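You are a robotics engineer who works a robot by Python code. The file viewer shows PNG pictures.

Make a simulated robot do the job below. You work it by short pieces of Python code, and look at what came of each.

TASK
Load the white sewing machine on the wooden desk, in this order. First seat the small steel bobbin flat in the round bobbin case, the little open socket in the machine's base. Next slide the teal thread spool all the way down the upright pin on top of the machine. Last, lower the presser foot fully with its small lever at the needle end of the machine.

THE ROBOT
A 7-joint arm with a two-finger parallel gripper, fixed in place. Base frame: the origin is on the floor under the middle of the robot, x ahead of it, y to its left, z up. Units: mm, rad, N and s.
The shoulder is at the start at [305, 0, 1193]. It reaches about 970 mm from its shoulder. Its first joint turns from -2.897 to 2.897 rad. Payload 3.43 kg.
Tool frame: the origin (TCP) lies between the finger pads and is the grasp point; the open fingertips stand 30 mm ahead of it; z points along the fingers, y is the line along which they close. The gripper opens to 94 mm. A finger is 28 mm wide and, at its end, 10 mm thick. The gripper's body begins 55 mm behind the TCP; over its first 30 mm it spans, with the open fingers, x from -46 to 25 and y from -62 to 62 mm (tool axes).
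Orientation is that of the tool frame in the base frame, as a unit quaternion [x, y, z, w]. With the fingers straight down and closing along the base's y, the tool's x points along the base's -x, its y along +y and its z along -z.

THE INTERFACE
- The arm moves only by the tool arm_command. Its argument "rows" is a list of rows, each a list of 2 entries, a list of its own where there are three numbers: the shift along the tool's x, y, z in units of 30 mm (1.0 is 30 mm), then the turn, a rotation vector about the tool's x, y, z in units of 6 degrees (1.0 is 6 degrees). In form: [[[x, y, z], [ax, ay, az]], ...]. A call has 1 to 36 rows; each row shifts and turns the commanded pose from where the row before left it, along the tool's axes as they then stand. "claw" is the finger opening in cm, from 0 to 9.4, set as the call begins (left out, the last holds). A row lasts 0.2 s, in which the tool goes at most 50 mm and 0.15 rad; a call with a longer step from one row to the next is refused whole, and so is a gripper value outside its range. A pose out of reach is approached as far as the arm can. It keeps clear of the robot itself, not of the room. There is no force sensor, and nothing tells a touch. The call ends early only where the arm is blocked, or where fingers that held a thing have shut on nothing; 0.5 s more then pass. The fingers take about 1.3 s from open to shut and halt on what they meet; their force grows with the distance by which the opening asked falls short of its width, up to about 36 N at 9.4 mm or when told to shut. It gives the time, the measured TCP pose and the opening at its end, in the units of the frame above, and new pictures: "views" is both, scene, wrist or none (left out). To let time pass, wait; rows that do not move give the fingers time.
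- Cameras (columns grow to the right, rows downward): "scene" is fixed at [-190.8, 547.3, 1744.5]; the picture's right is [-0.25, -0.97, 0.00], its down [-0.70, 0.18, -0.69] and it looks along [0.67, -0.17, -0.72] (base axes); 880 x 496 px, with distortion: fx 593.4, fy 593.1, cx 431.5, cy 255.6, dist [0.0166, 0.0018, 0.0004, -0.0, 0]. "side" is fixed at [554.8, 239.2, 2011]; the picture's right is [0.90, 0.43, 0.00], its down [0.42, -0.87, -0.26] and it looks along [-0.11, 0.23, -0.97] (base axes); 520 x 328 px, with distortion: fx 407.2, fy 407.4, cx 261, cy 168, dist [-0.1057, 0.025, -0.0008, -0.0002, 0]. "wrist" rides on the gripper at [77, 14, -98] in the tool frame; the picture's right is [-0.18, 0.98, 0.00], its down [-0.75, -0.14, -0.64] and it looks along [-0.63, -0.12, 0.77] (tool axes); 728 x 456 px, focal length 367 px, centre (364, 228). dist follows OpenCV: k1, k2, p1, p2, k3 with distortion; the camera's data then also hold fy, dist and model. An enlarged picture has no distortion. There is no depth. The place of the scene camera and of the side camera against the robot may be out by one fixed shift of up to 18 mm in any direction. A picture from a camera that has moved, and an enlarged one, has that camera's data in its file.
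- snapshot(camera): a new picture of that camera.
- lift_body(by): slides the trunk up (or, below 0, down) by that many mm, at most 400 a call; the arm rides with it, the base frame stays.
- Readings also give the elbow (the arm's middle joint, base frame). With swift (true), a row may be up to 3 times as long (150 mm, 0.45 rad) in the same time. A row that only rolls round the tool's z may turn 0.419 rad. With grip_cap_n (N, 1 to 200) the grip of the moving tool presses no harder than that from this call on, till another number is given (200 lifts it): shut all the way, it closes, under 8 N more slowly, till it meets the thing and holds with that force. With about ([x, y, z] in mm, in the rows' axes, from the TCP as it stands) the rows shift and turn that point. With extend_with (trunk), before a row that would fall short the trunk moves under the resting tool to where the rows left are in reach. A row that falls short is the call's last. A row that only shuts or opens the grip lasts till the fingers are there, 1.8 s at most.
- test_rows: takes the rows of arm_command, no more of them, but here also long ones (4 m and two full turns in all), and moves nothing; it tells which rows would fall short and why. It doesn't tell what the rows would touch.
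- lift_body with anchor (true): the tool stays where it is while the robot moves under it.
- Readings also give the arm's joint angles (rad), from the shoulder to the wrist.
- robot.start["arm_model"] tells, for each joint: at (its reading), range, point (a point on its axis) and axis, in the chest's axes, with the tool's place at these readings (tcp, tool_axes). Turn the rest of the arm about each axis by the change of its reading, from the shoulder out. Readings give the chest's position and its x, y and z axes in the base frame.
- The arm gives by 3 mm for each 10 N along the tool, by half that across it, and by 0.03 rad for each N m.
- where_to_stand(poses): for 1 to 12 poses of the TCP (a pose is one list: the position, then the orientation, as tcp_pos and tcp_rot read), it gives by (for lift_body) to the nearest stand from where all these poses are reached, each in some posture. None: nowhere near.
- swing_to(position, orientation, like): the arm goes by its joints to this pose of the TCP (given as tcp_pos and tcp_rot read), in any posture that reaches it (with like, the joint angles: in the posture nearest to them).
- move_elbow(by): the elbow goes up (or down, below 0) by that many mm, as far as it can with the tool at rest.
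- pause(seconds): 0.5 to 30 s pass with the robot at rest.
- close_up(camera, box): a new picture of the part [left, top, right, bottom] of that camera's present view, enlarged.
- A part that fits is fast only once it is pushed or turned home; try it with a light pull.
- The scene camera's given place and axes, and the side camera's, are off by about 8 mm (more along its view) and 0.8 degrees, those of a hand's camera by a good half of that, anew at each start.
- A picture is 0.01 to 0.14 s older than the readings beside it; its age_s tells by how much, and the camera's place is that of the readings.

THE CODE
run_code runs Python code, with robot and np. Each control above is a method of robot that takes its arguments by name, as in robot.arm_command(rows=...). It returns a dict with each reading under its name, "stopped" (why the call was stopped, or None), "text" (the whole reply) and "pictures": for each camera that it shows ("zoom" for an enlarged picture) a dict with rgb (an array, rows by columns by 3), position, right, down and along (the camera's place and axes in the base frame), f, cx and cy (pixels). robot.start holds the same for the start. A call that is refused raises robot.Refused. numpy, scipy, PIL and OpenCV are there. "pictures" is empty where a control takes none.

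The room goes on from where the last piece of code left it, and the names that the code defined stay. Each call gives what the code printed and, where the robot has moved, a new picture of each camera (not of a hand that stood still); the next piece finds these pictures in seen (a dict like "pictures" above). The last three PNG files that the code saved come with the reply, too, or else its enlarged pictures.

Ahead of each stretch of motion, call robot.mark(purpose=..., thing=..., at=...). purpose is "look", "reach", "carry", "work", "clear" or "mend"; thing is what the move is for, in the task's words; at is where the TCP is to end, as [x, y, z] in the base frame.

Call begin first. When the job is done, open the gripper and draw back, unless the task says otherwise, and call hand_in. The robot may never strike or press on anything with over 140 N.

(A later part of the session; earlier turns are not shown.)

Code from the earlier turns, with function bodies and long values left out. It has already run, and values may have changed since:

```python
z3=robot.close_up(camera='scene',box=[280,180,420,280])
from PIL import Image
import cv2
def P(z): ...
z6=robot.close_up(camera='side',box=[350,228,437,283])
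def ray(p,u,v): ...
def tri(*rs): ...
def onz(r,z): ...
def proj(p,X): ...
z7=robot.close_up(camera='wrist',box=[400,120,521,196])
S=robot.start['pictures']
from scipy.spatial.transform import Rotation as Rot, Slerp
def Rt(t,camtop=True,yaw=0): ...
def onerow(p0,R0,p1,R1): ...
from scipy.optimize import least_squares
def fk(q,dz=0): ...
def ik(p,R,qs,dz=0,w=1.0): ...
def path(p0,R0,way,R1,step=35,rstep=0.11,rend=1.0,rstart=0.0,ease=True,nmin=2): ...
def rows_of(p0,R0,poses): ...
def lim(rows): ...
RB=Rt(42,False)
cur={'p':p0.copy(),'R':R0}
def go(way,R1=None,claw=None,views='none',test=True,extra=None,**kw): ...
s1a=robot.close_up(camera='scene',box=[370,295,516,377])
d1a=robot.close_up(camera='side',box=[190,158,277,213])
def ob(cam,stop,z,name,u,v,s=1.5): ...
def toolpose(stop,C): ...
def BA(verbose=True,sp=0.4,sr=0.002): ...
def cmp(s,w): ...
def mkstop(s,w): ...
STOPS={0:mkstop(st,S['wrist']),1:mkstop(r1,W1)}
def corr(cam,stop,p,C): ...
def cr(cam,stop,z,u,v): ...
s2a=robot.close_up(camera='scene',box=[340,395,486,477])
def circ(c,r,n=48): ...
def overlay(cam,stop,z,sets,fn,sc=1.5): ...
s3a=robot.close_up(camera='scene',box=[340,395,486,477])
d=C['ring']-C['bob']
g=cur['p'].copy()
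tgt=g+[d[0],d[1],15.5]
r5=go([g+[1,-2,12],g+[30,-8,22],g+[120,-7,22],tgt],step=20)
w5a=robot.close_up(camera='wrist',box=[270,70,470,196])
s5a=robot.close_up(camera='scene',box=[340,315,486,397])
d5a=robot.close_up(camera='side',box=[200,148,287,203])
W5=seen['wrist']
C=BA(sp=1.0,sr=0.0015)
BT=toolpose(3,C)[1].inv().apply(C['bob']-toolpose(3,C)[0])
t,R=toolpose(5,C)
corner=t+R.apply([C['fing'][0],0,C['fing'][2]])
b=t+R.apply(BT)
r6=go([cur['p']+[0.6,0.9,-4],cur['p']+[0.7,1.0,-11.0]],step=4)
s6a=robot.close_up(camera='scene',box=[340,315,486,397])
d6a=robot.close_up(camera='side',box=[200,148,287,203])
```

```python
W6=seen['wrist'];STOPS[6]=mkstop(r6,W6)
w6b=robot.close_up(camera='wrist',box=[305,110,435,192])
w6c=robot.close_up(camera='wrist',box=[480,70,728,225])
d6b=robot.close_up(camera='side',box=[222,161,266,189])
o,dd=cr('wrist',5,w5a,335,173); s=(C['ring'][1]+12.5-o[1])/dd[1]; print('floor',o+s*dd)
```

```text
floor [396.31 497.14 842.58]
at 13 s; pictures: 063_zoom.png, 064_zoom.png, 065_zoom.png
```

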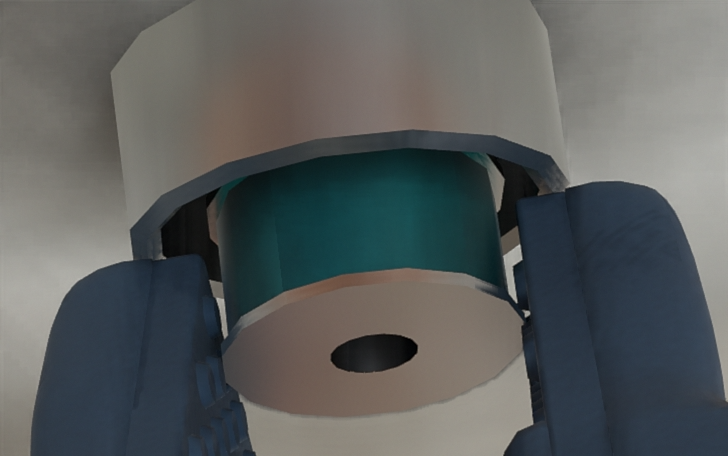

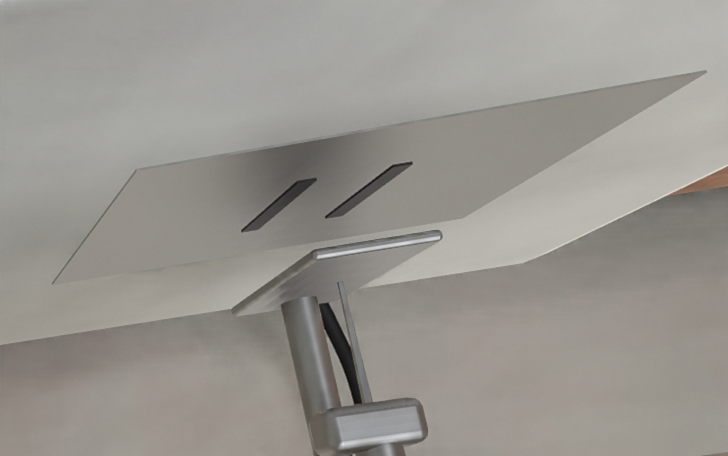

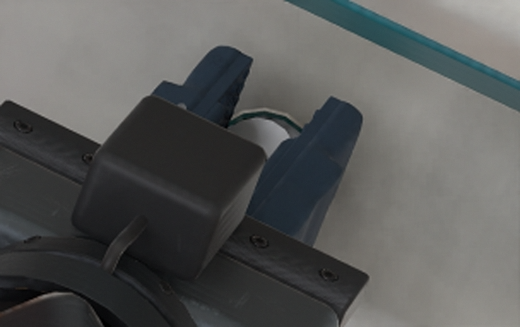

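```python
ob('wrist',6,w6c,'pl2',707,72);ob('wrist',6,w6c,'pl3',136,171);ob('wrist',6,w6c,'pl1',464,217,2)
ob('scene',6,s6a,'T_s1',449,162,1.2);ob('scene',6,s6a,'T_s2',463.5,215.5,1.2)
ob('side',6,d6a,('F',-1,1),260,108);ob('side',6,d6a,('F',-1,-1),300,126)
C=BA(False,sp=1.0,sr=0.0015)
BT=toolpose(3,C)[1].inv().apply(C['bob']-toolpose(3,C)[0])
for k in (5,6):
    t,R=toolpose(k,C); corner=t+R.apply([C['fing'][0],0,C['fing'][2]]); b=t+R.apply(BT)
    print(k,t,'bob-ring',b-C['ring'],'corner-ring',corner-C['ring'])
q=corr('wrist',6,P(w6b),C)
edge=[(224,372),(240,397),(280,411),(335,417),(400,411),(460,395),(505,370),(524,342),(505,303),(465,287),(410,280),(345,284),(290,301),(250,322)]
def bobm(x):
    Rb=Rot.from_rotvec([x[3],x[4],0]);return x[:3],Rb
def f(x):
    c,Rb=bobm(x);n=Rb.apply([0,0,1]);r=[]
    for u,v in edge:
        o,d=ray(q,u,v);X=o+d*((c-o)@n)/(d@n);r.append((np.linalg.norm(X-c)-10.2)*8)
    return np.r_[r,proj(q,c)-[374,353]]
s=least_squares(f,np.r_[b,0.1,0]);c,Rb=bobm(s.x);print(c-C['ring'],np.degrees(s.x[3:]),s.fun,'bottom',c+Rb.apply([0,0,-11.7])-C['ring'])
sets=[(circ(C['ring'],12.5),(255,0,0)),(circ(C['ring'],14.8),(0,255,0)),(c+Rb.apply(circ([0,0,0],10.25)),(0,0,255)),(c+Rb.apply(circ([0,0,-11.7],10.25)),(255,255,0))]
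overlay('wrist',6,w6b,sets,'o1.png');overlay('side',6,d6b,sets,'o2.png',2.5)
```

```text
5 [394.27 473.21 893.43] bob-ring [-0.7  -1.05 18.01] corner-ring [-0.75 -1.52 11.51]
6 [394.58 474.   882.55] bob-ring [-0.38 -0.24  7.13] corner-ring [-0.43 -0.71  0.63]
[-0.33 -0.15  9.28] [8.66 0.4 ] [-0.98  1.8   0.26 -0.19 -1.05  0.13  0.71 -0.14 -0.65 -0.91 -0.12  1.6  -0.24 -0.36 -0.68  0.3 ] bottom [-0.41  1.61 -2.28]
at 13 s; pictures: o1.png, o2.png
```

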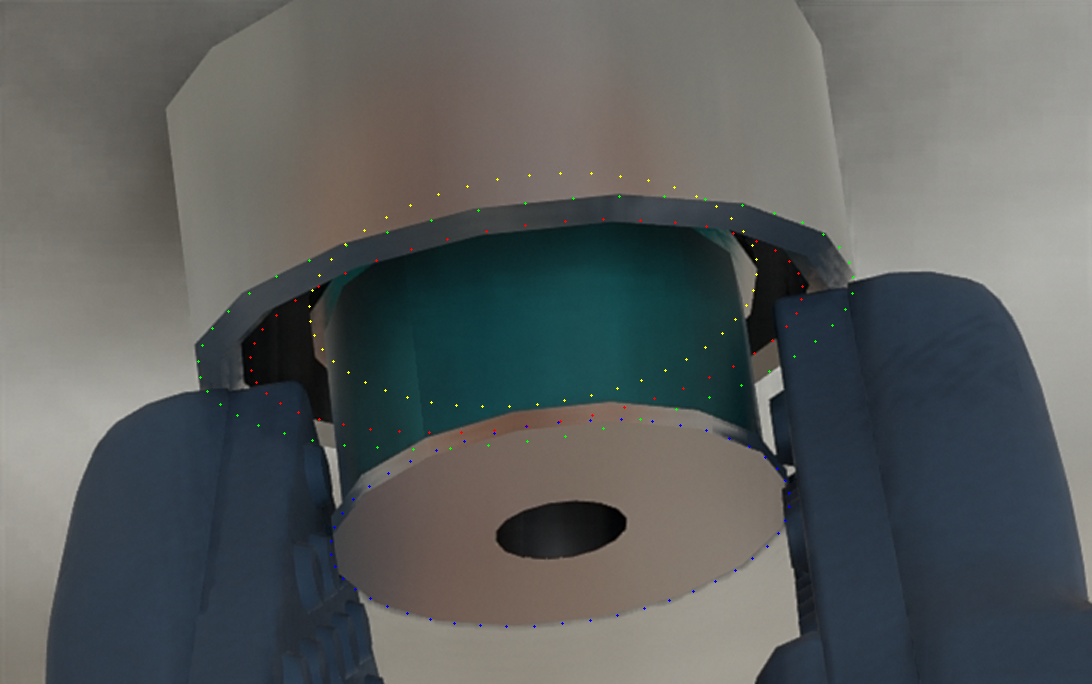

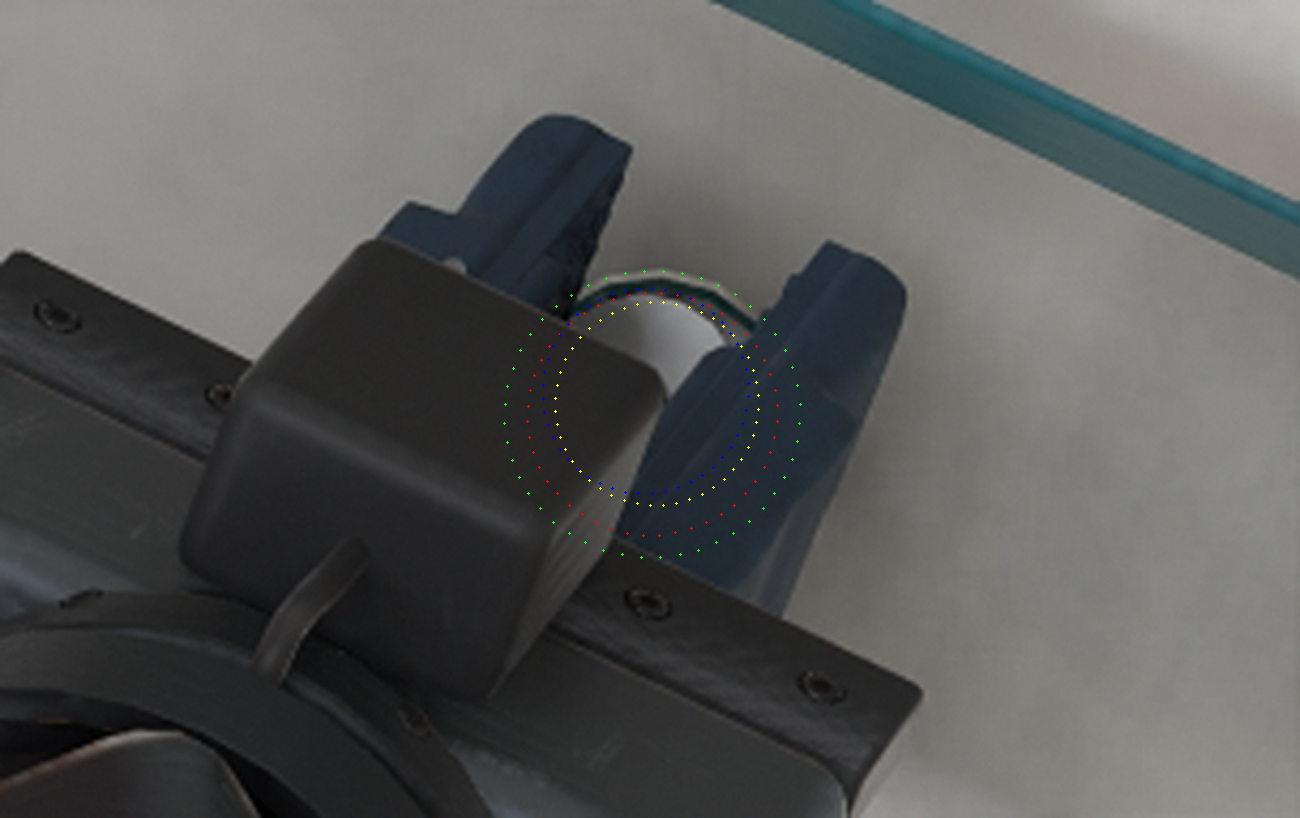

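```python
robot.mark(purpose='mend',thing='small steel bobbin',at=[395,472.5,882.3])
r7=go([cur['p']+[0.3,-1.5,0.9],cur['p']+[0.4,-1.7,-0.2]],nmin=4)
w7b=robot.close_up(camera='wrist',box=[305,110,435,192])
w7c=robot.close_up(camera='wrist',box=[480,70,728,225])
d7b=robot.close_up(camera='side',box=[222,161,266,189])
```

```text
clock: 13.9
tcp_pos: [394.1, 473.2, 882.9]
tcp_rot: [-0.659, 0.66, 0.256, 0.255]
opening: 19.5
joint angles: [-0.117, 1.021, -1.78, 2.314, 0.469, -1.302, 0.873]
elbow: [639.3, 77.5, 977.7]
joints allow a turn about the tool's z of: [2.967, -2.793]
trunk travel left (down, up): [-308.0, 182.0]
chest position: [306.7, 0.4, 1192.3]
chest axes: [[1.0, 0.0, -0.0013], [0.0, 1.0, -0.0007], [0.0013, 0.0007, 1.0]]
stopped None err [-1.9   2.18  4.91] [ 0.35  0.1  -0.05]
at 14 s; pictures: scene, wrist, side, 068_zoom.png, 069_zoom.png, 070_zoom.png
```

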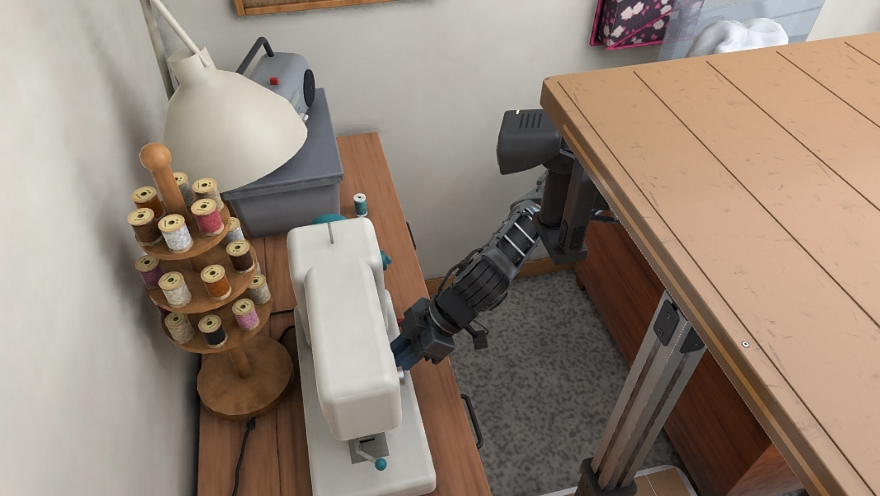

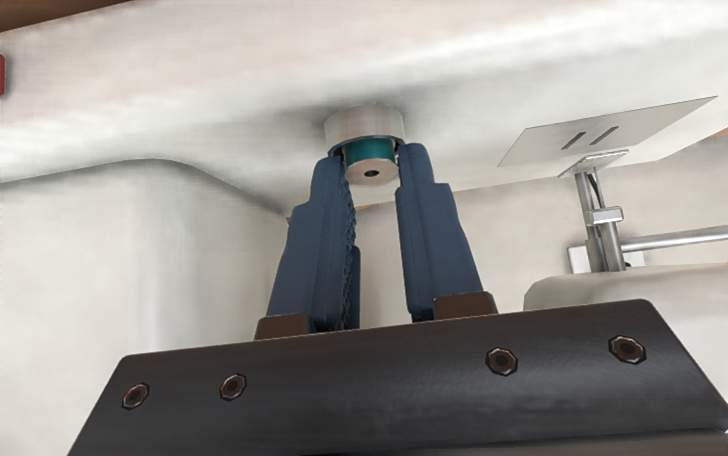

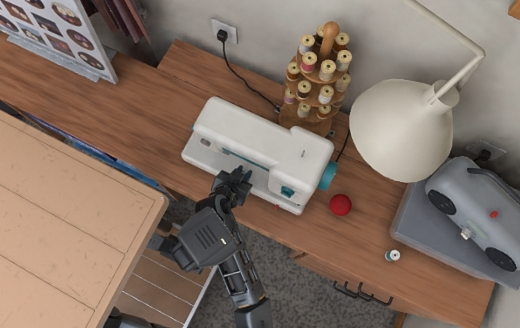

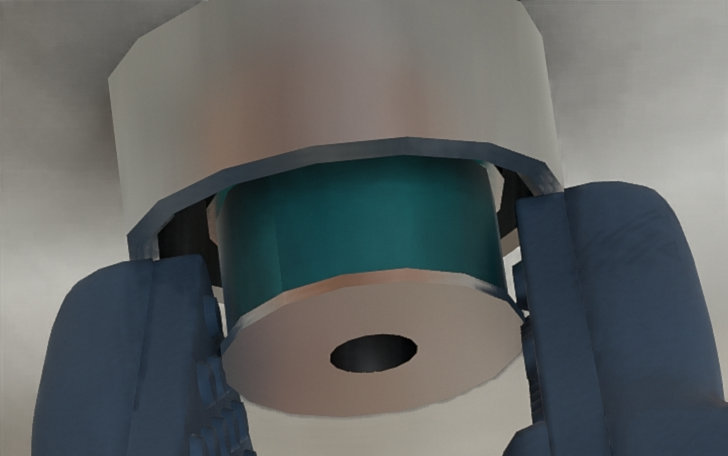

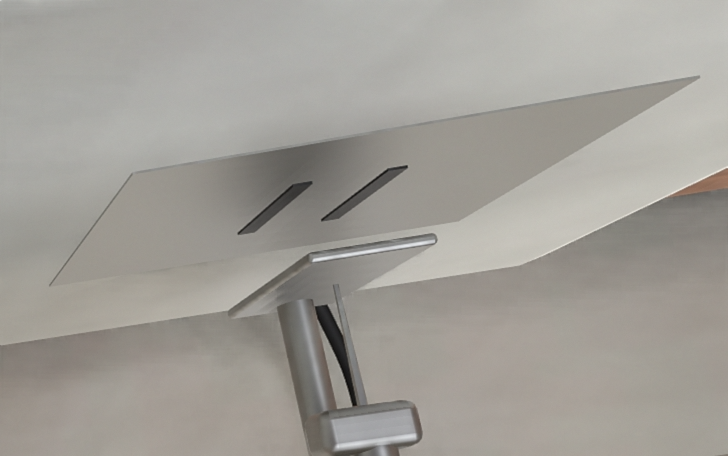

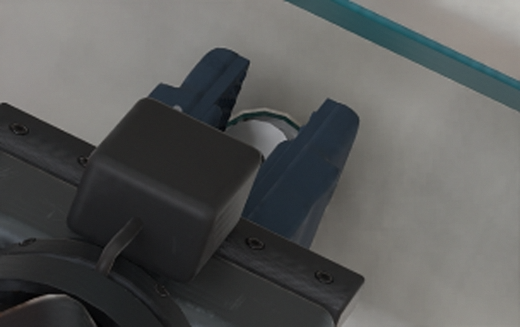

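```python
robot.mark(purpose='clear',thing='small steel bobbin',at=[395,473,882])
r8=robot.arm_command(rows=[[[0,0,0],[0,0,0]]],claw=2.8,views='none');print(r8['text'])
w8b=robot.close_up(camera='wrist',box=[305,100,435,182])
d8b=robot.close_up(camera='side',box=[222,161,266,189])
```

```text
clock: 14.7
tcp_pos: [393.1, 472.4, 882.1]
tcp_rot: [0.66, -0.658, -0.259, -0.255]
opening: 27.4
joint angles: [-0.117, 1.019, -1.784, 2.316, 0.464, -1.299, 0.873]
elbow: [636.3, 76.8, 977.1]
joints allow a turn about the tool's z of: [2.967, -2.793]
trunk travel left (down, up): [-308.0, 182.0]
chest position: [306.5, 0.3, 1192.4]
chest axes: [[1.0, 0.0, -0.0012], [0.0, 1.0, -0.0006], [0.0012, 0.0006, 1.0]]
at 15 s; pictures: scene, wrist, side, 073_zoom.png, 074_zoom.png
```

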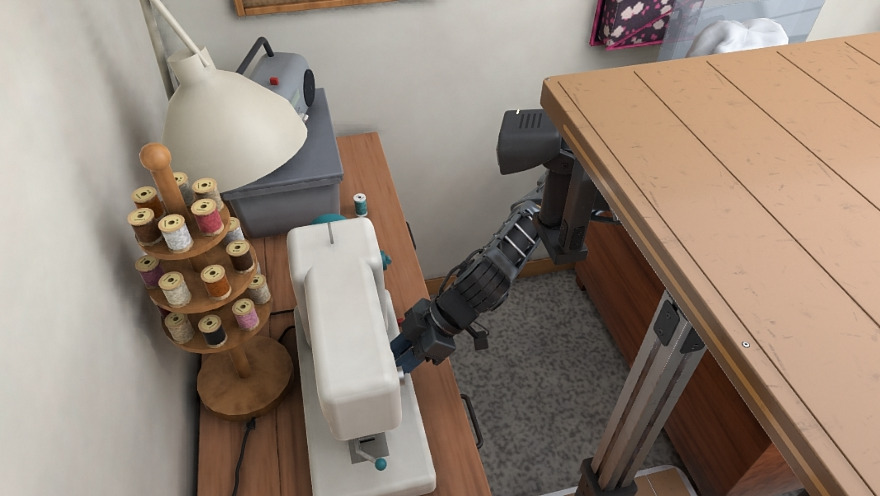

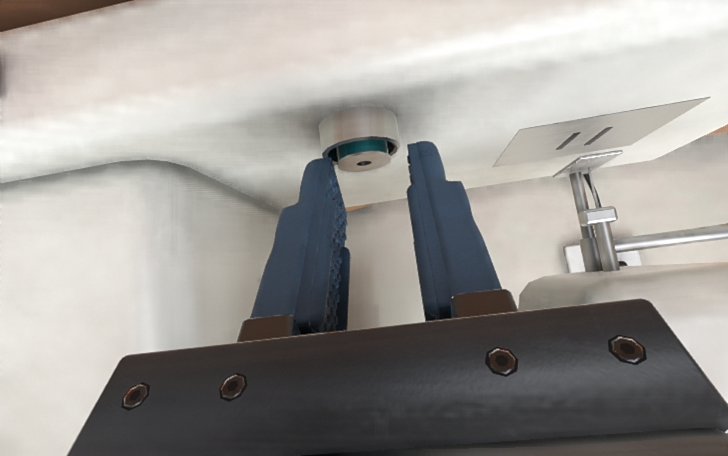

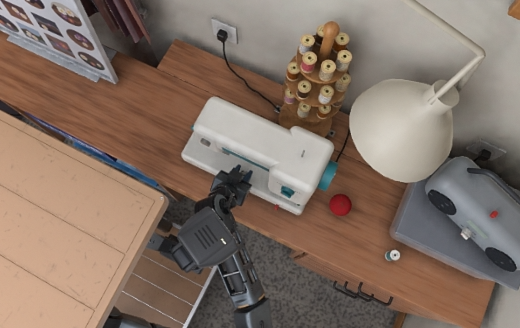

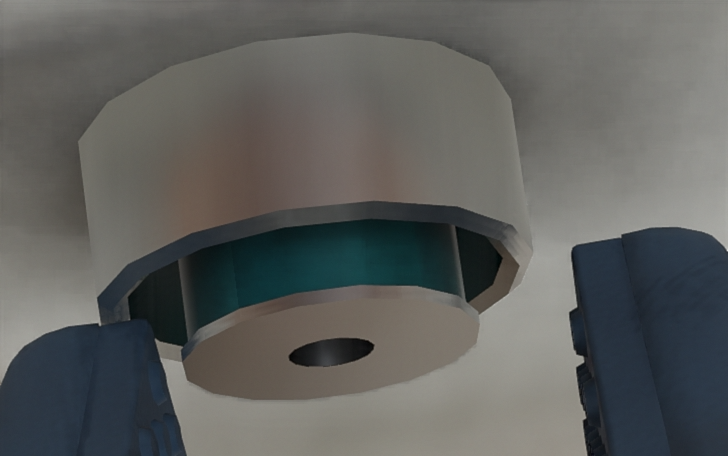

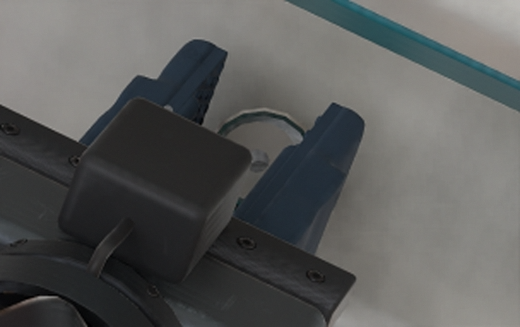

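```python
W8=seen['wrist'];STOPS[8]=mkstop(r8,W8)
w8c=robot.close_up(camera='wrist',box=[480,70,728,225])
s8a=robot.close_up(camera='scene',box=[340,315,486,397])
w8d=robot.close_up(camera='wrist',box=[305,100,435,182])
```

```text
at 15 s; pictures: 076_zoom.png, 077_zoom.png, 078_zoom.png
```

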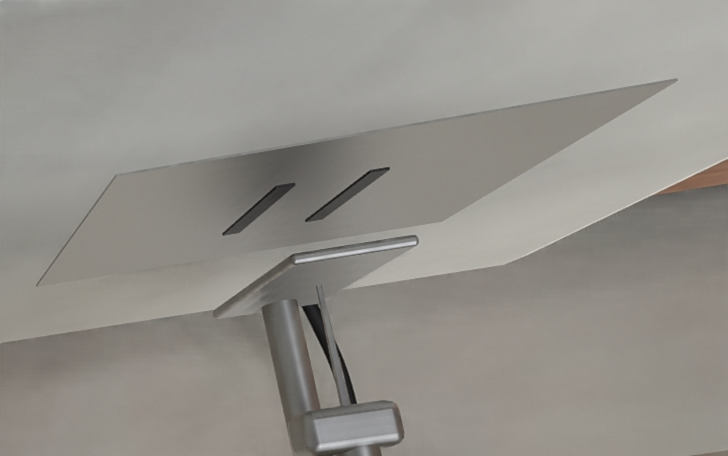

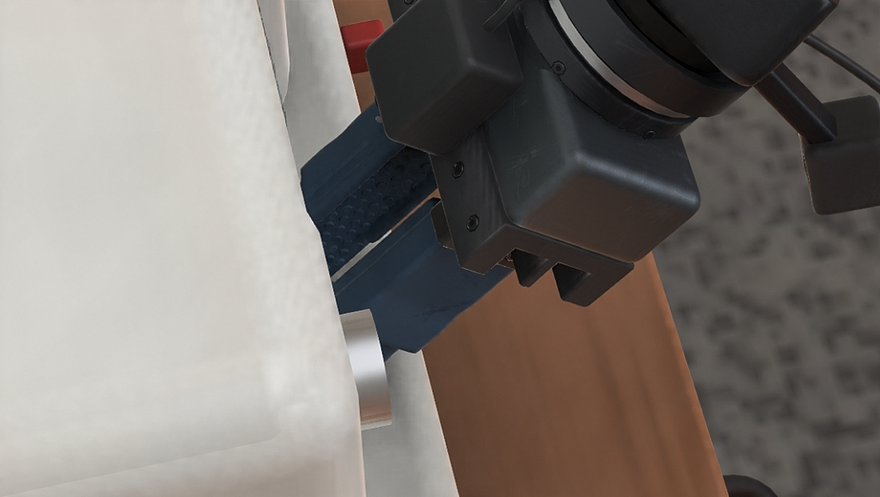

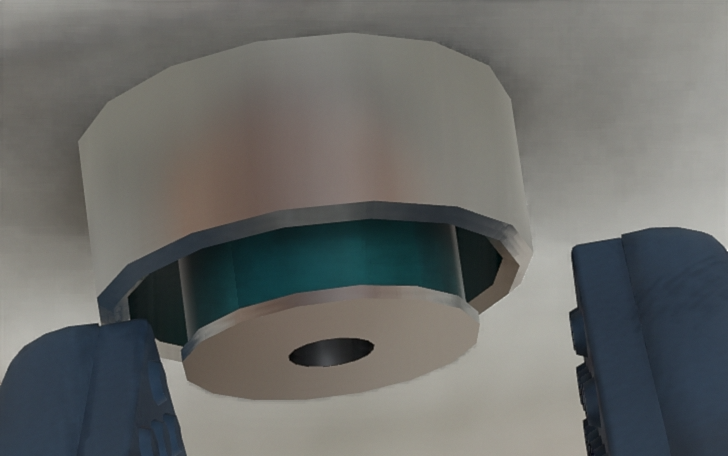

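```python
ob('wrist',8,w8c,'pl2',678,79.5);ob('wrist',8,w8c,'pl3',117,175.5);ob('wrist',8,w8c,'pl1',443,221,2)
ob('scene',8,s8a,'T_s1',458,169.5,1.2);ob('scene',8,s8a,'T_s2',472.5,223,1.2)
ob('side',8,d8b,('F',-1,1),226,55,2);ob('side',8,d8b,('F',-1,-1),332,102,2)
ob('wrist',8,w8b,'ring',315,289,5)
ob('wrist',8,w8b,'bob2',331.5,352,2);ob('side',8,d8b,'bob2',258,161,2)
C=BA(False,sp=1.0,sr=0.0015)
print(C['bob2'],C['bob2']-C['ring'],C['bob'],toolpose(8,C)[0],toolpose(8,C)[0]-cur['p'],np.degrees((toolpose(8,C)[1]*RB.inv()).as_rotvec()))
q=corr('wrist',8,P(w8b),C)
edge=[(184,365),(190,382),(215,394),(260,400),(320,399),(380,388),(430,374),(465,355),(479,338),(470,317),(440,304),(390,299),(330,302),(275,312),(225,329),(197,346)]
def f(x):
    c,Rb=bobm(x);n=Rb.apply([0,0,1]);r=[]
    for u,v in edge:
        o,d=ray(q,u,v);X=o+d*((c-o)@n)/(d@n);r.append((np.linalg.norm(X-c)-10.2)*8)
    return np.r_[r,proj(q,c)-[331.5,352]]
s=least_squares(f,np.r_[C['bob2'],0.0,0]);c,Rb=bobm(s.x);print(c-C['ring'],np.degrees(s.x[3:]))
sets=[(circ(C['ring'],12.5),(255,0,0)),(circ(C['ring'],14.8),(0,255,0)),(circ(C['bob2'],10.25),(0,0,255))]
overlay('wrist',8,w8b,sets,'o1.png')
overlay('wrist',5,w5a,[(circ(C['ring'],12.8),(255,0,0)),(circ([*C['ring'][:2],C['bob2'][2]-11.7],12.8),(0,0,255))],'o2.png')
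```

```text
[394.5  484.27 855.59] [-0.53 -0.28  4.61] [244.98 490.57 851.84] [392.14 472.62 882.51] [-3.85  1.61  4.52] [0.63 0.2  0.09]
[-0.42  0.73  4.36] [0.   0.31]
at 15 s; pictures: o1.png, o2.png
```

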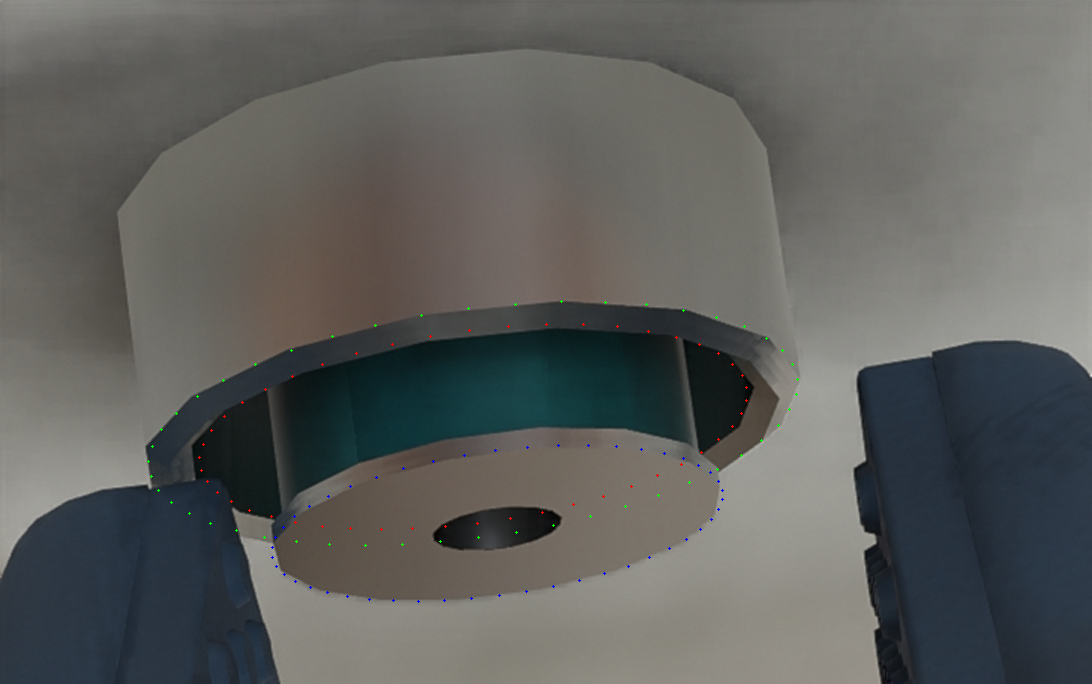

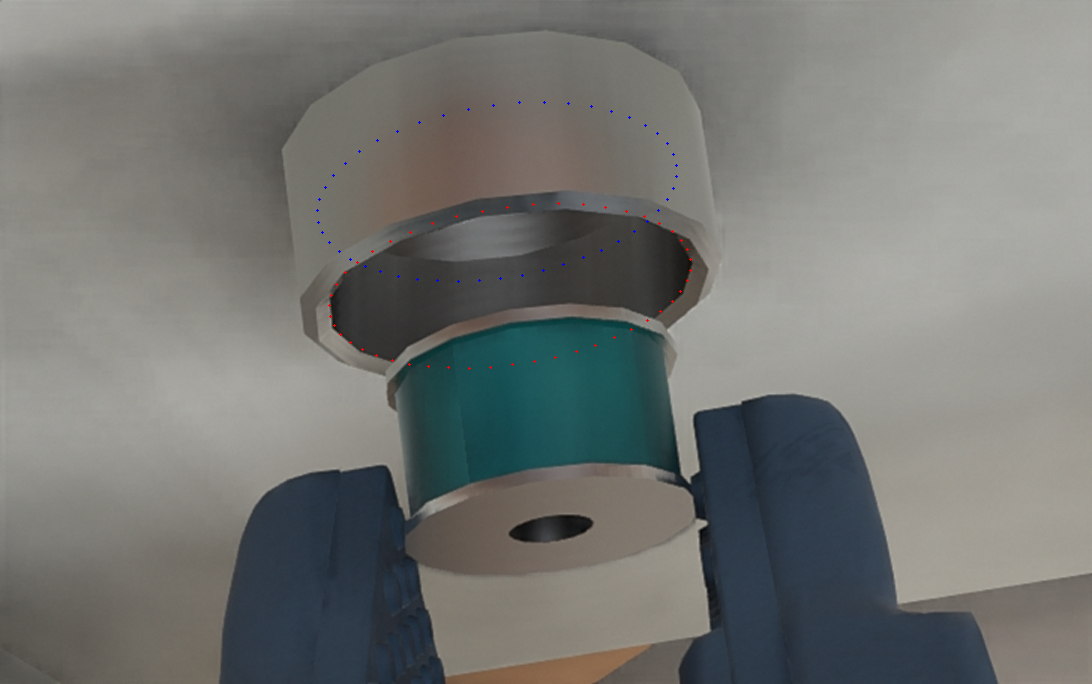

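```python
def crop(z,box,sc,fn,st_=True):
    im=P(z)['rgb'][box[1]:box[3],box[0]:box[2]].astype(float)
    if st_: lo,hi=np.percentile(im,[0.5,99.5]);im=np.clip((im-lo)/(hi-lo),0,1)*255
    Image.fromarray(cv2.resize(im.astype(np.uint8),None,fx=sc,fy=sc,interpolation=cv2.INTER_CUBIC)).save(fn)
crop(w5a,[190,110,490,270],4,'o1.png');crop(d1a,[278,60,368,146],9,'o2.png');crop(s1a,[140,385,215,445],10,'o3.png')
```

```text
at 15 s; pictures: o1.png, o2.png, o3.png
```

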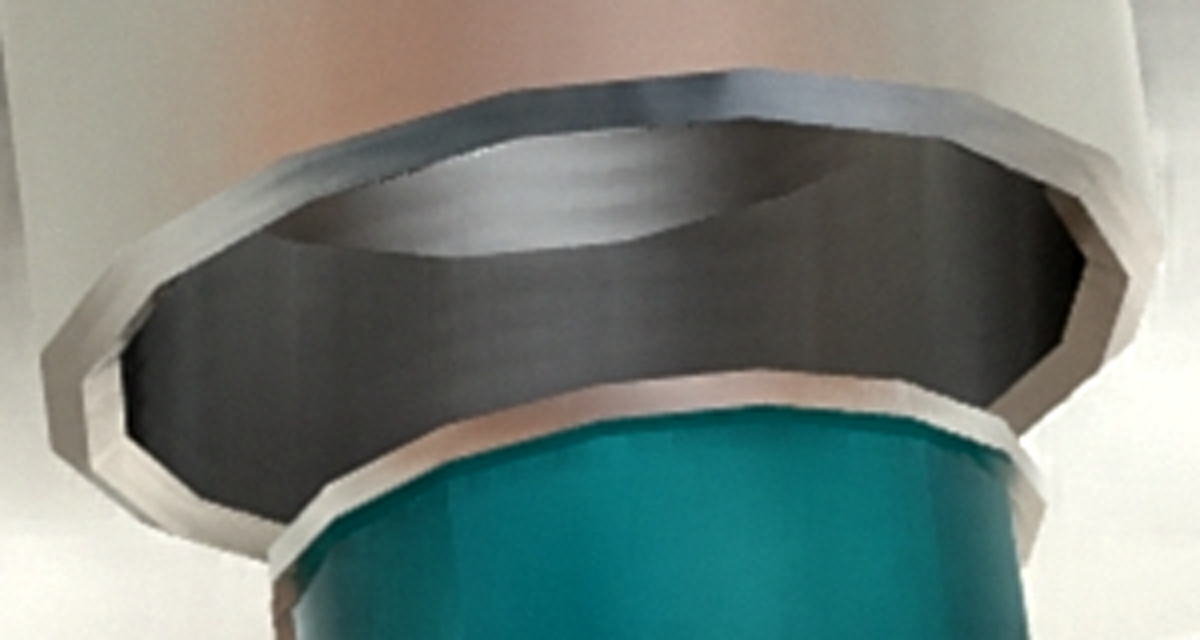

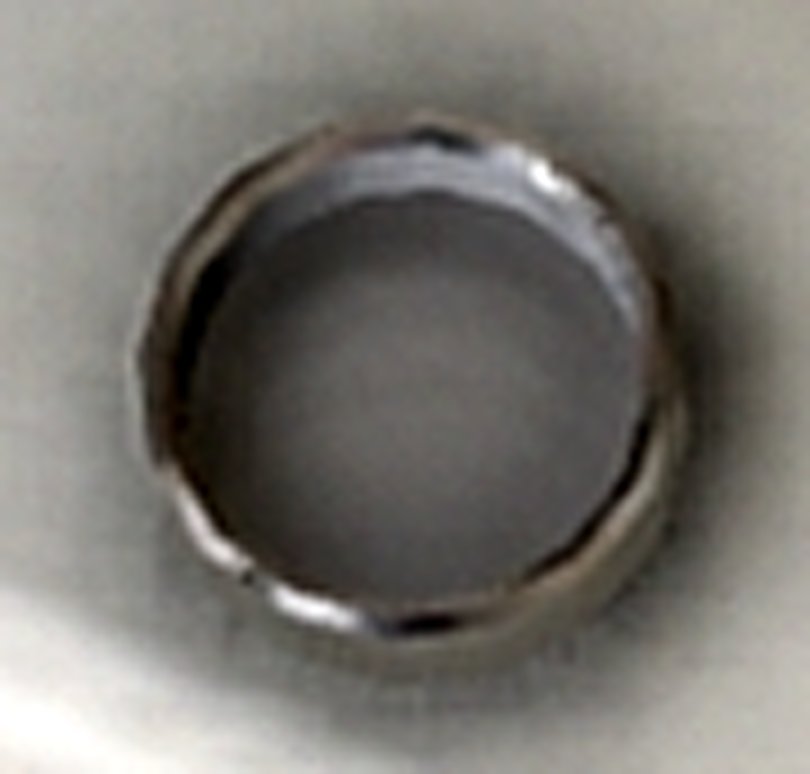

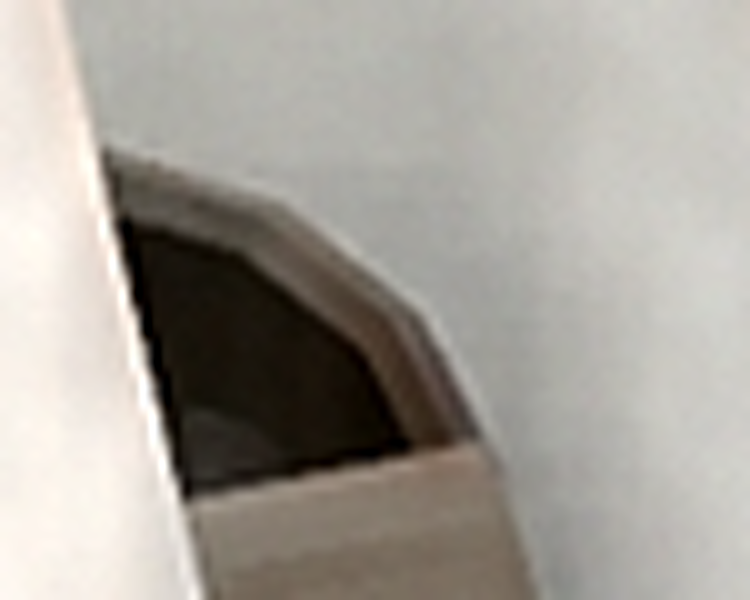

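```python
t,R=toolpose(8,C); corner=t+R.apply([C['fing'][0],0,C['fing'][2]]); d=C['bob2']-corner; print(d)
robot.mark(purpose='work',thing='small steel bobbin',at=[394.5,474,886])
g=cur['p']+d*[0.7,0.8,1]
r9=go([g+[-1,0,4.5]],nmin=2)
pa,Ra=cur['p'],cur['R']
ps=[(g+[0,0,h],Ra) for h in (4.5,4.5,4,2.5,0.5,-1.5,-3)]
r10=robot.arm_command(rows=rows_of(pa,Ra,ps),claw=1.2,views='none');cur['p']=ps[-1][0];print(r10['text'],r10['stopped'])
w10b=robot.close_up(camera='wrist',box=[305,90,435,172])
```

```text
[2.48 1.64 3.9 ]
clock: 15.4
tcp_pos: [395.1, 473.7, 888.4]
tcp_rot: [-0.658, 0.66, 0.256, 0.255]
opening: 27.8
joint angles: [-0.122, 1.028, -1.763, 2.318, 0.485, -1.309, 0.871]
elbow: [637.8, 81.1, 977.5]
joints allow a turn about the tool's z of: [2.967, -2.793]
trunk travel left (down, up): [-308.0, 182.0]
chest position: [306.8, 0.5, 1192.2]
chest axes: [[1.0, -0.0001, -0.0014], [0.0001, 1.0, -0.0008], [0.0014, 0.0008, 1.0]]
stopped None err [-1.63  1.37  2.01] [ 0.38  0.13 -0.12]
clock: 17.0
tcp_pos: [396.4, 473.3, 886.9]
tcp_rot: [-0.658, 0.659, 0.258, 0.257]
opening: 11.8
joint angles: [-0.117, 1.035, -1.777, 2.316, 0.476, -1.293, 0.878]
elbow: [637.3, 81.3, 980.1]
joints allow a turn about the tool's z of: [2.967, -2.967]
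trunk travel left (down, up): [-308.0, 182.0]
chest position: [306.6, 0.1, 1192.2]
chest axes: [[1.0, 0.0001, -0.0012], [-0.0001, 1.0, -0.0004], [0.0012, 0.0004, 1.0]] None
at 17 s; pictures: scene, wrist, side, 082_zoom.png
```

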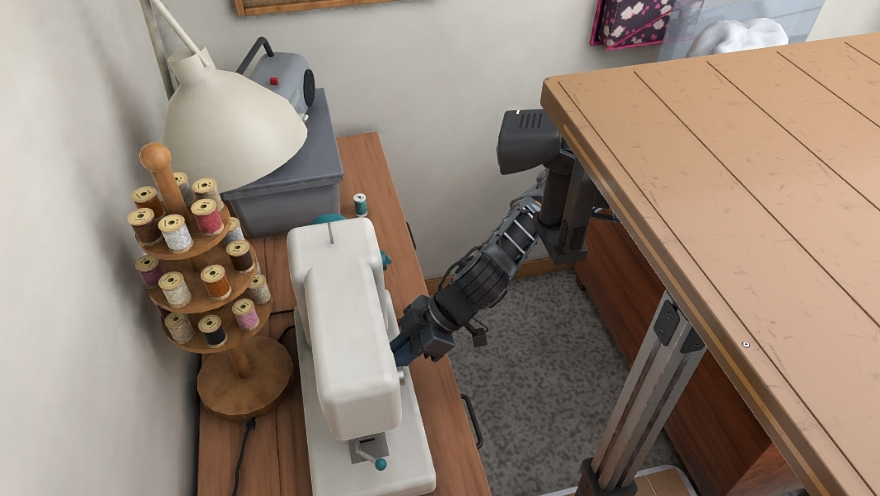

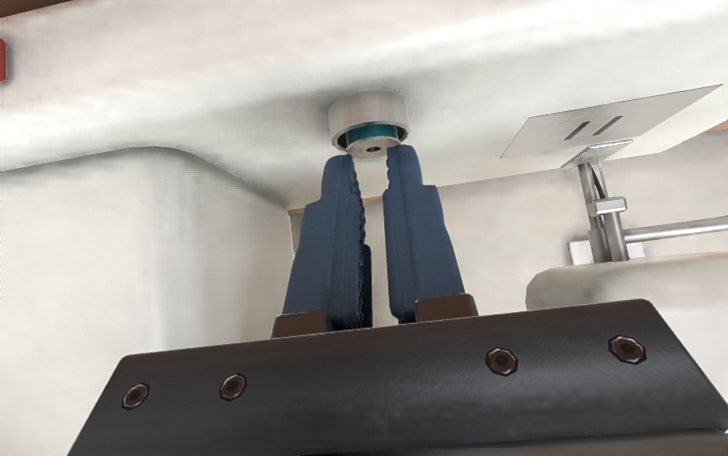

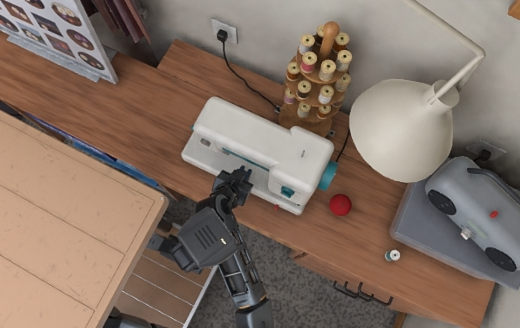

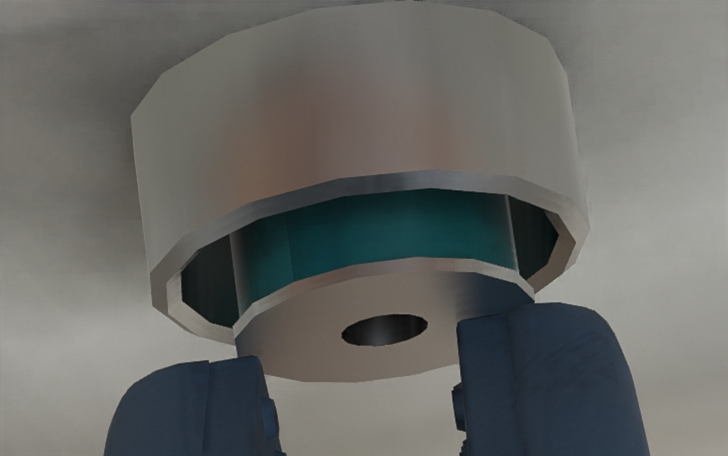

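```python
zs=robot.close_up(camera='scene',box=[270,80,420,240])
zd=robot.close_up(camera='side',box=[350,150,520,300])
print('spool top',C['spool'])
def size(cam,stop,z,X,px): q=corr(cam,stop,P(z),C);return px*((X-q['position'])@q['along'])/q['f']
print('dia',size('scene',0,z3,C['spool'],63),size('side',0,z6,C['spool'],59),'hole',size('scene',0,z3,C['spool'],17),size('wrist',0,z7,C['spool'],26),'pin',size('scene',0,z3,C['pintop'],14.5))
for h in (45,):
    sets=[(circ(C['spool'],15),(255,0,0)),(circ(C['spool']-[0,0,h],15),(0,0,255))]
    overlay('wrist',0,z7,sets,'o1.png')
Image.fromarray(P(zs)['rgb']).save('o2.png');Image.fromarray(P(zd)['rgb']).resize((1040,654),Image.BICUBIC).save('o3.png')
```

```text
spool top [887.51 468.09 830.7 ]
dia 29.624088099761803 29.52167191721231 hole 7.993801550729375 7.699035506397178 pin 4.651670389532945
at 17 s; pictures: o1.png, o2.png, o3.png
```

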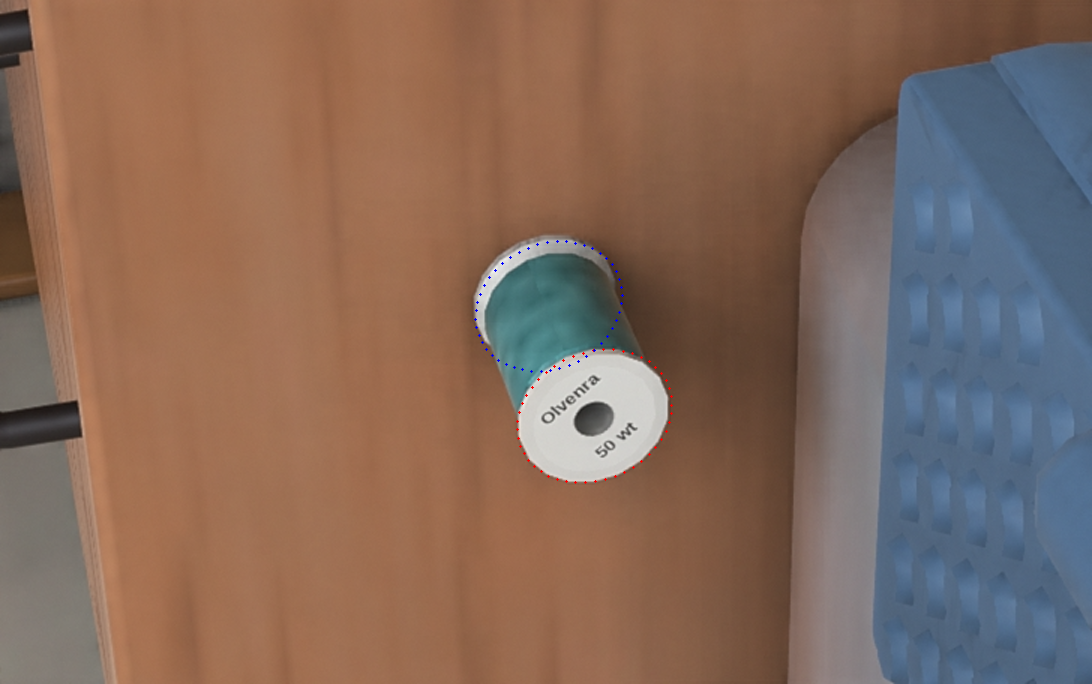

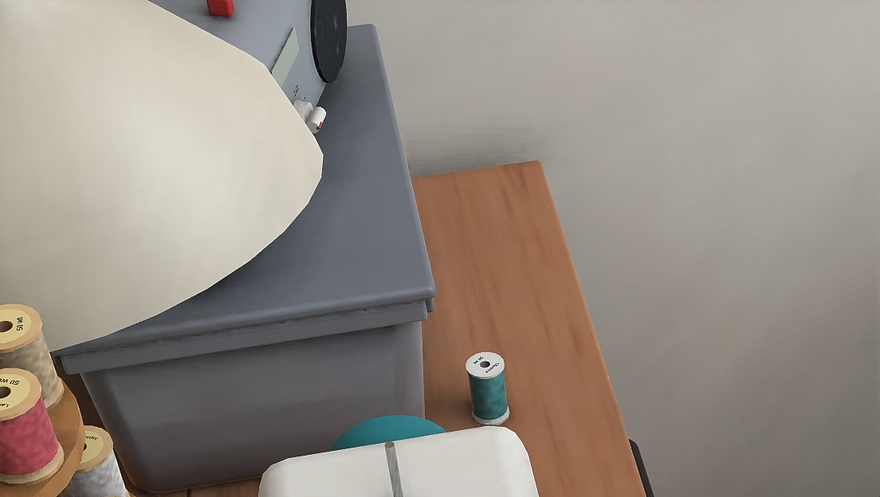

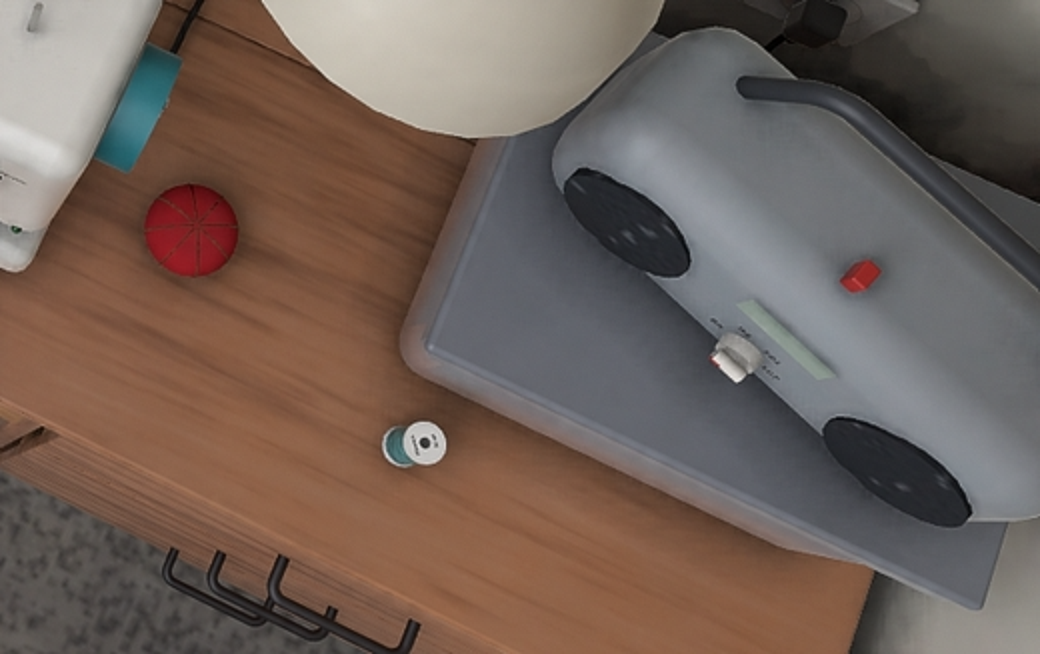

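```python
print('box corner',tri(cr('scene',0,zs,430,292),cr('side',0,zd,427/2,348/2)))
print('lamp',tri(cr('scene',0,S['scene'],235,135),cr('side',0,S['side'],403,132)))
print('cushion',onz(cr('side',0,zd,97,114),825),'wheel',onz(cr('side',0,zd,75,55),990))
pa,Ra=cur['p'],cur['R']
for tt,yaw1,yaw2 in ((42,0,0),(35,0,0),(30,0,0),(30,0,20),(35,0,30),(25,0,0)):
    R1=Rt(tt,False,yaw1);R2=Rt(tt,False,yaw2)
    ps=[(np.array(p,float),R) for p,R in (([400,440,900],Ra),([470,400,900],Ra),([600,385,900],Ra),([800,400,880],R1),([887,430,860],R1),([887,458,828],R1),([880,440,900],R1),([760,430,1080],R1),([620,500,1150],R2),([530,540,1145],R2),([530,540,1088],R2))]
    print(tt,yaw1,yaw2,robot.test_rows(rows=rows_of(pa,Ra,ps))['text'])
```

```text
box corner (array([836.83, 502.74, 944.39]), [1.1, 1.1])
lamp (array([ 717.3 ,  674.92, 1150.12]), [4.1, 4.1])
cushion [688.06 536.86 825.  ] wheel [616.92 552.15 990.  ]
42 0 0 every row is in reach
35 0 0 every row is in reach
30 0 0 every row is in reach
30 0 20 every row is in reach
35 0 30 every row is in reach
25 0 0 every row is in reach
at 17 s; pictures: scene, wrist, side
```

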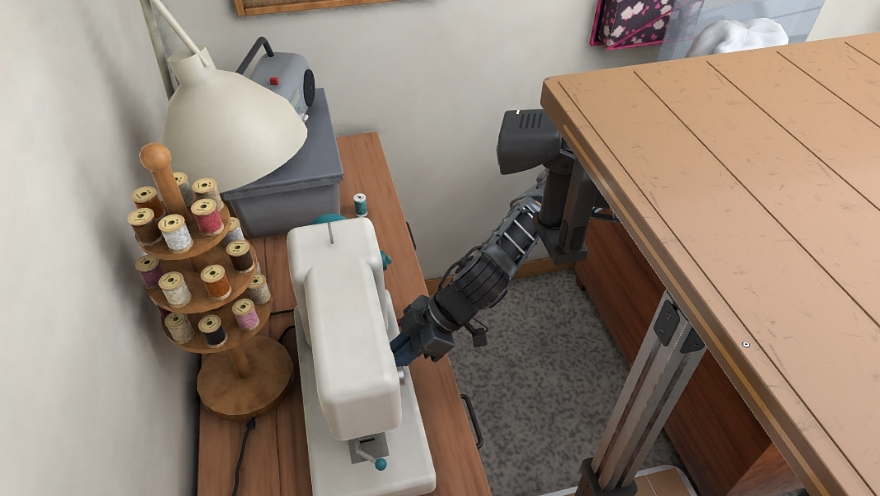

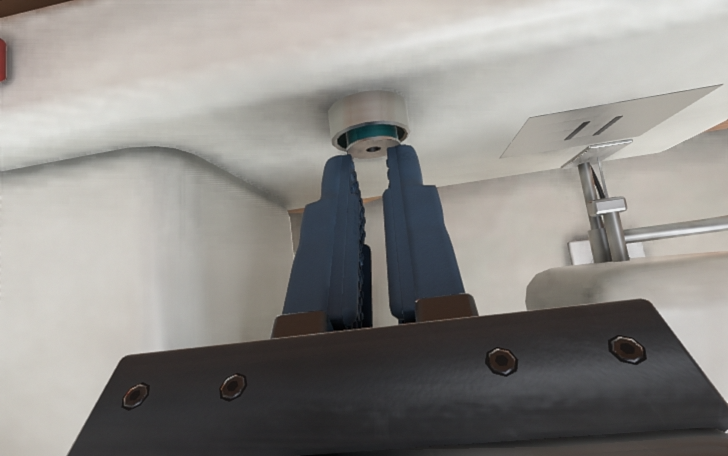

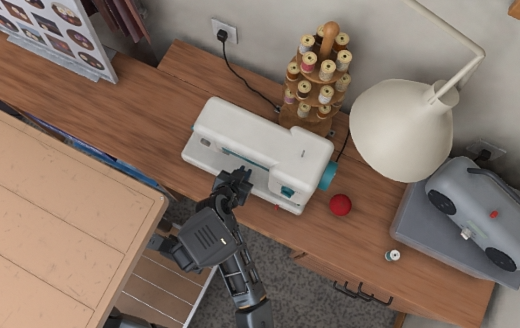

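```python
robot.mark(purpose='clear',thing='small steel bobbin',at=[402,440,903])
g=cur['p'].copy()
r11=go([g+[0,-2,12],[402,438,900]],step=18)
w11=robot.close_up(camera='wrist',box=[300,70,460,170])
robot.mark(purpose='reach',thing='teal thread spool',at=[887,459,829])
r12=go([[480,398,898],[640,390,888],[830,402,866],[887,424,852]],claw=5.6,step=36)
w12=robot.close_up(camera='wrist',box=[260,50,500,200])
s12=robot.close_up(camera='scene',box=[310,160,456,242])
d12=robot.close_up(camera='side',box=[345,235,432,290])
for i,z in enumerate((w12,s12,d12)): Image.fromarray(P(z)['rgb']).save(f'o{i+1}.png')
```

```text
clock: 18.1
tcp_pos: [399.8, 440.2, 903.3]
tcp_rot: [-0.659, 0.66, 0.256, 0.255]
opening: 11.7
joint angles: [-0.037, 1.049, -1.787, 2.424, 0.501, -1.34, 0.874]
elbow: [650.1, 51.5, 984.9]
joints allow a turn about the tool's z of: [2.967, -1.047]
trunk travel left (down, up): [-308.0, 182.0]
chest position: [306.8, 0.5, 1192.0]
chest axes: [[1.0, 0.0003, -0.0014], [-0.0003, 1.0, -0.0007], [0.0014, 0.0007, 1.0]]
stopped None err [-2.2  2.2  3.3] [ 0.35  0.1  -0.05]
clock: 21.4
tcp_pos: [885.6, 424.7, 854.6]
tcp_rot: [-0.658, 0.661, 0.256, 0.253]
opening: 56.2
joint angles: [0.124, 1.297, -1.662, 1.196, 1.801, -0.763, -0.693]
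elbow: [693.5, -6.4, 1079.3]
joints allow a turn about the tool's z of: [4.189, -2.269]
trunk travel left (down, up): [-308.0, 182.0]
chest position: [307.2, 0.1, 1192.5]
chest axes: [[1.0, -0.0002, -0.0017], [0.0002, 1.0, -0.0005], [0.0017, 0.0005, 1.0]]
stopped None err [-1.4  0.7  2.6] [ 0.2   0.31 -0.14]
at 21 s; pictures: scene, wrist, side, o1.png, o2.png, o3.png
```

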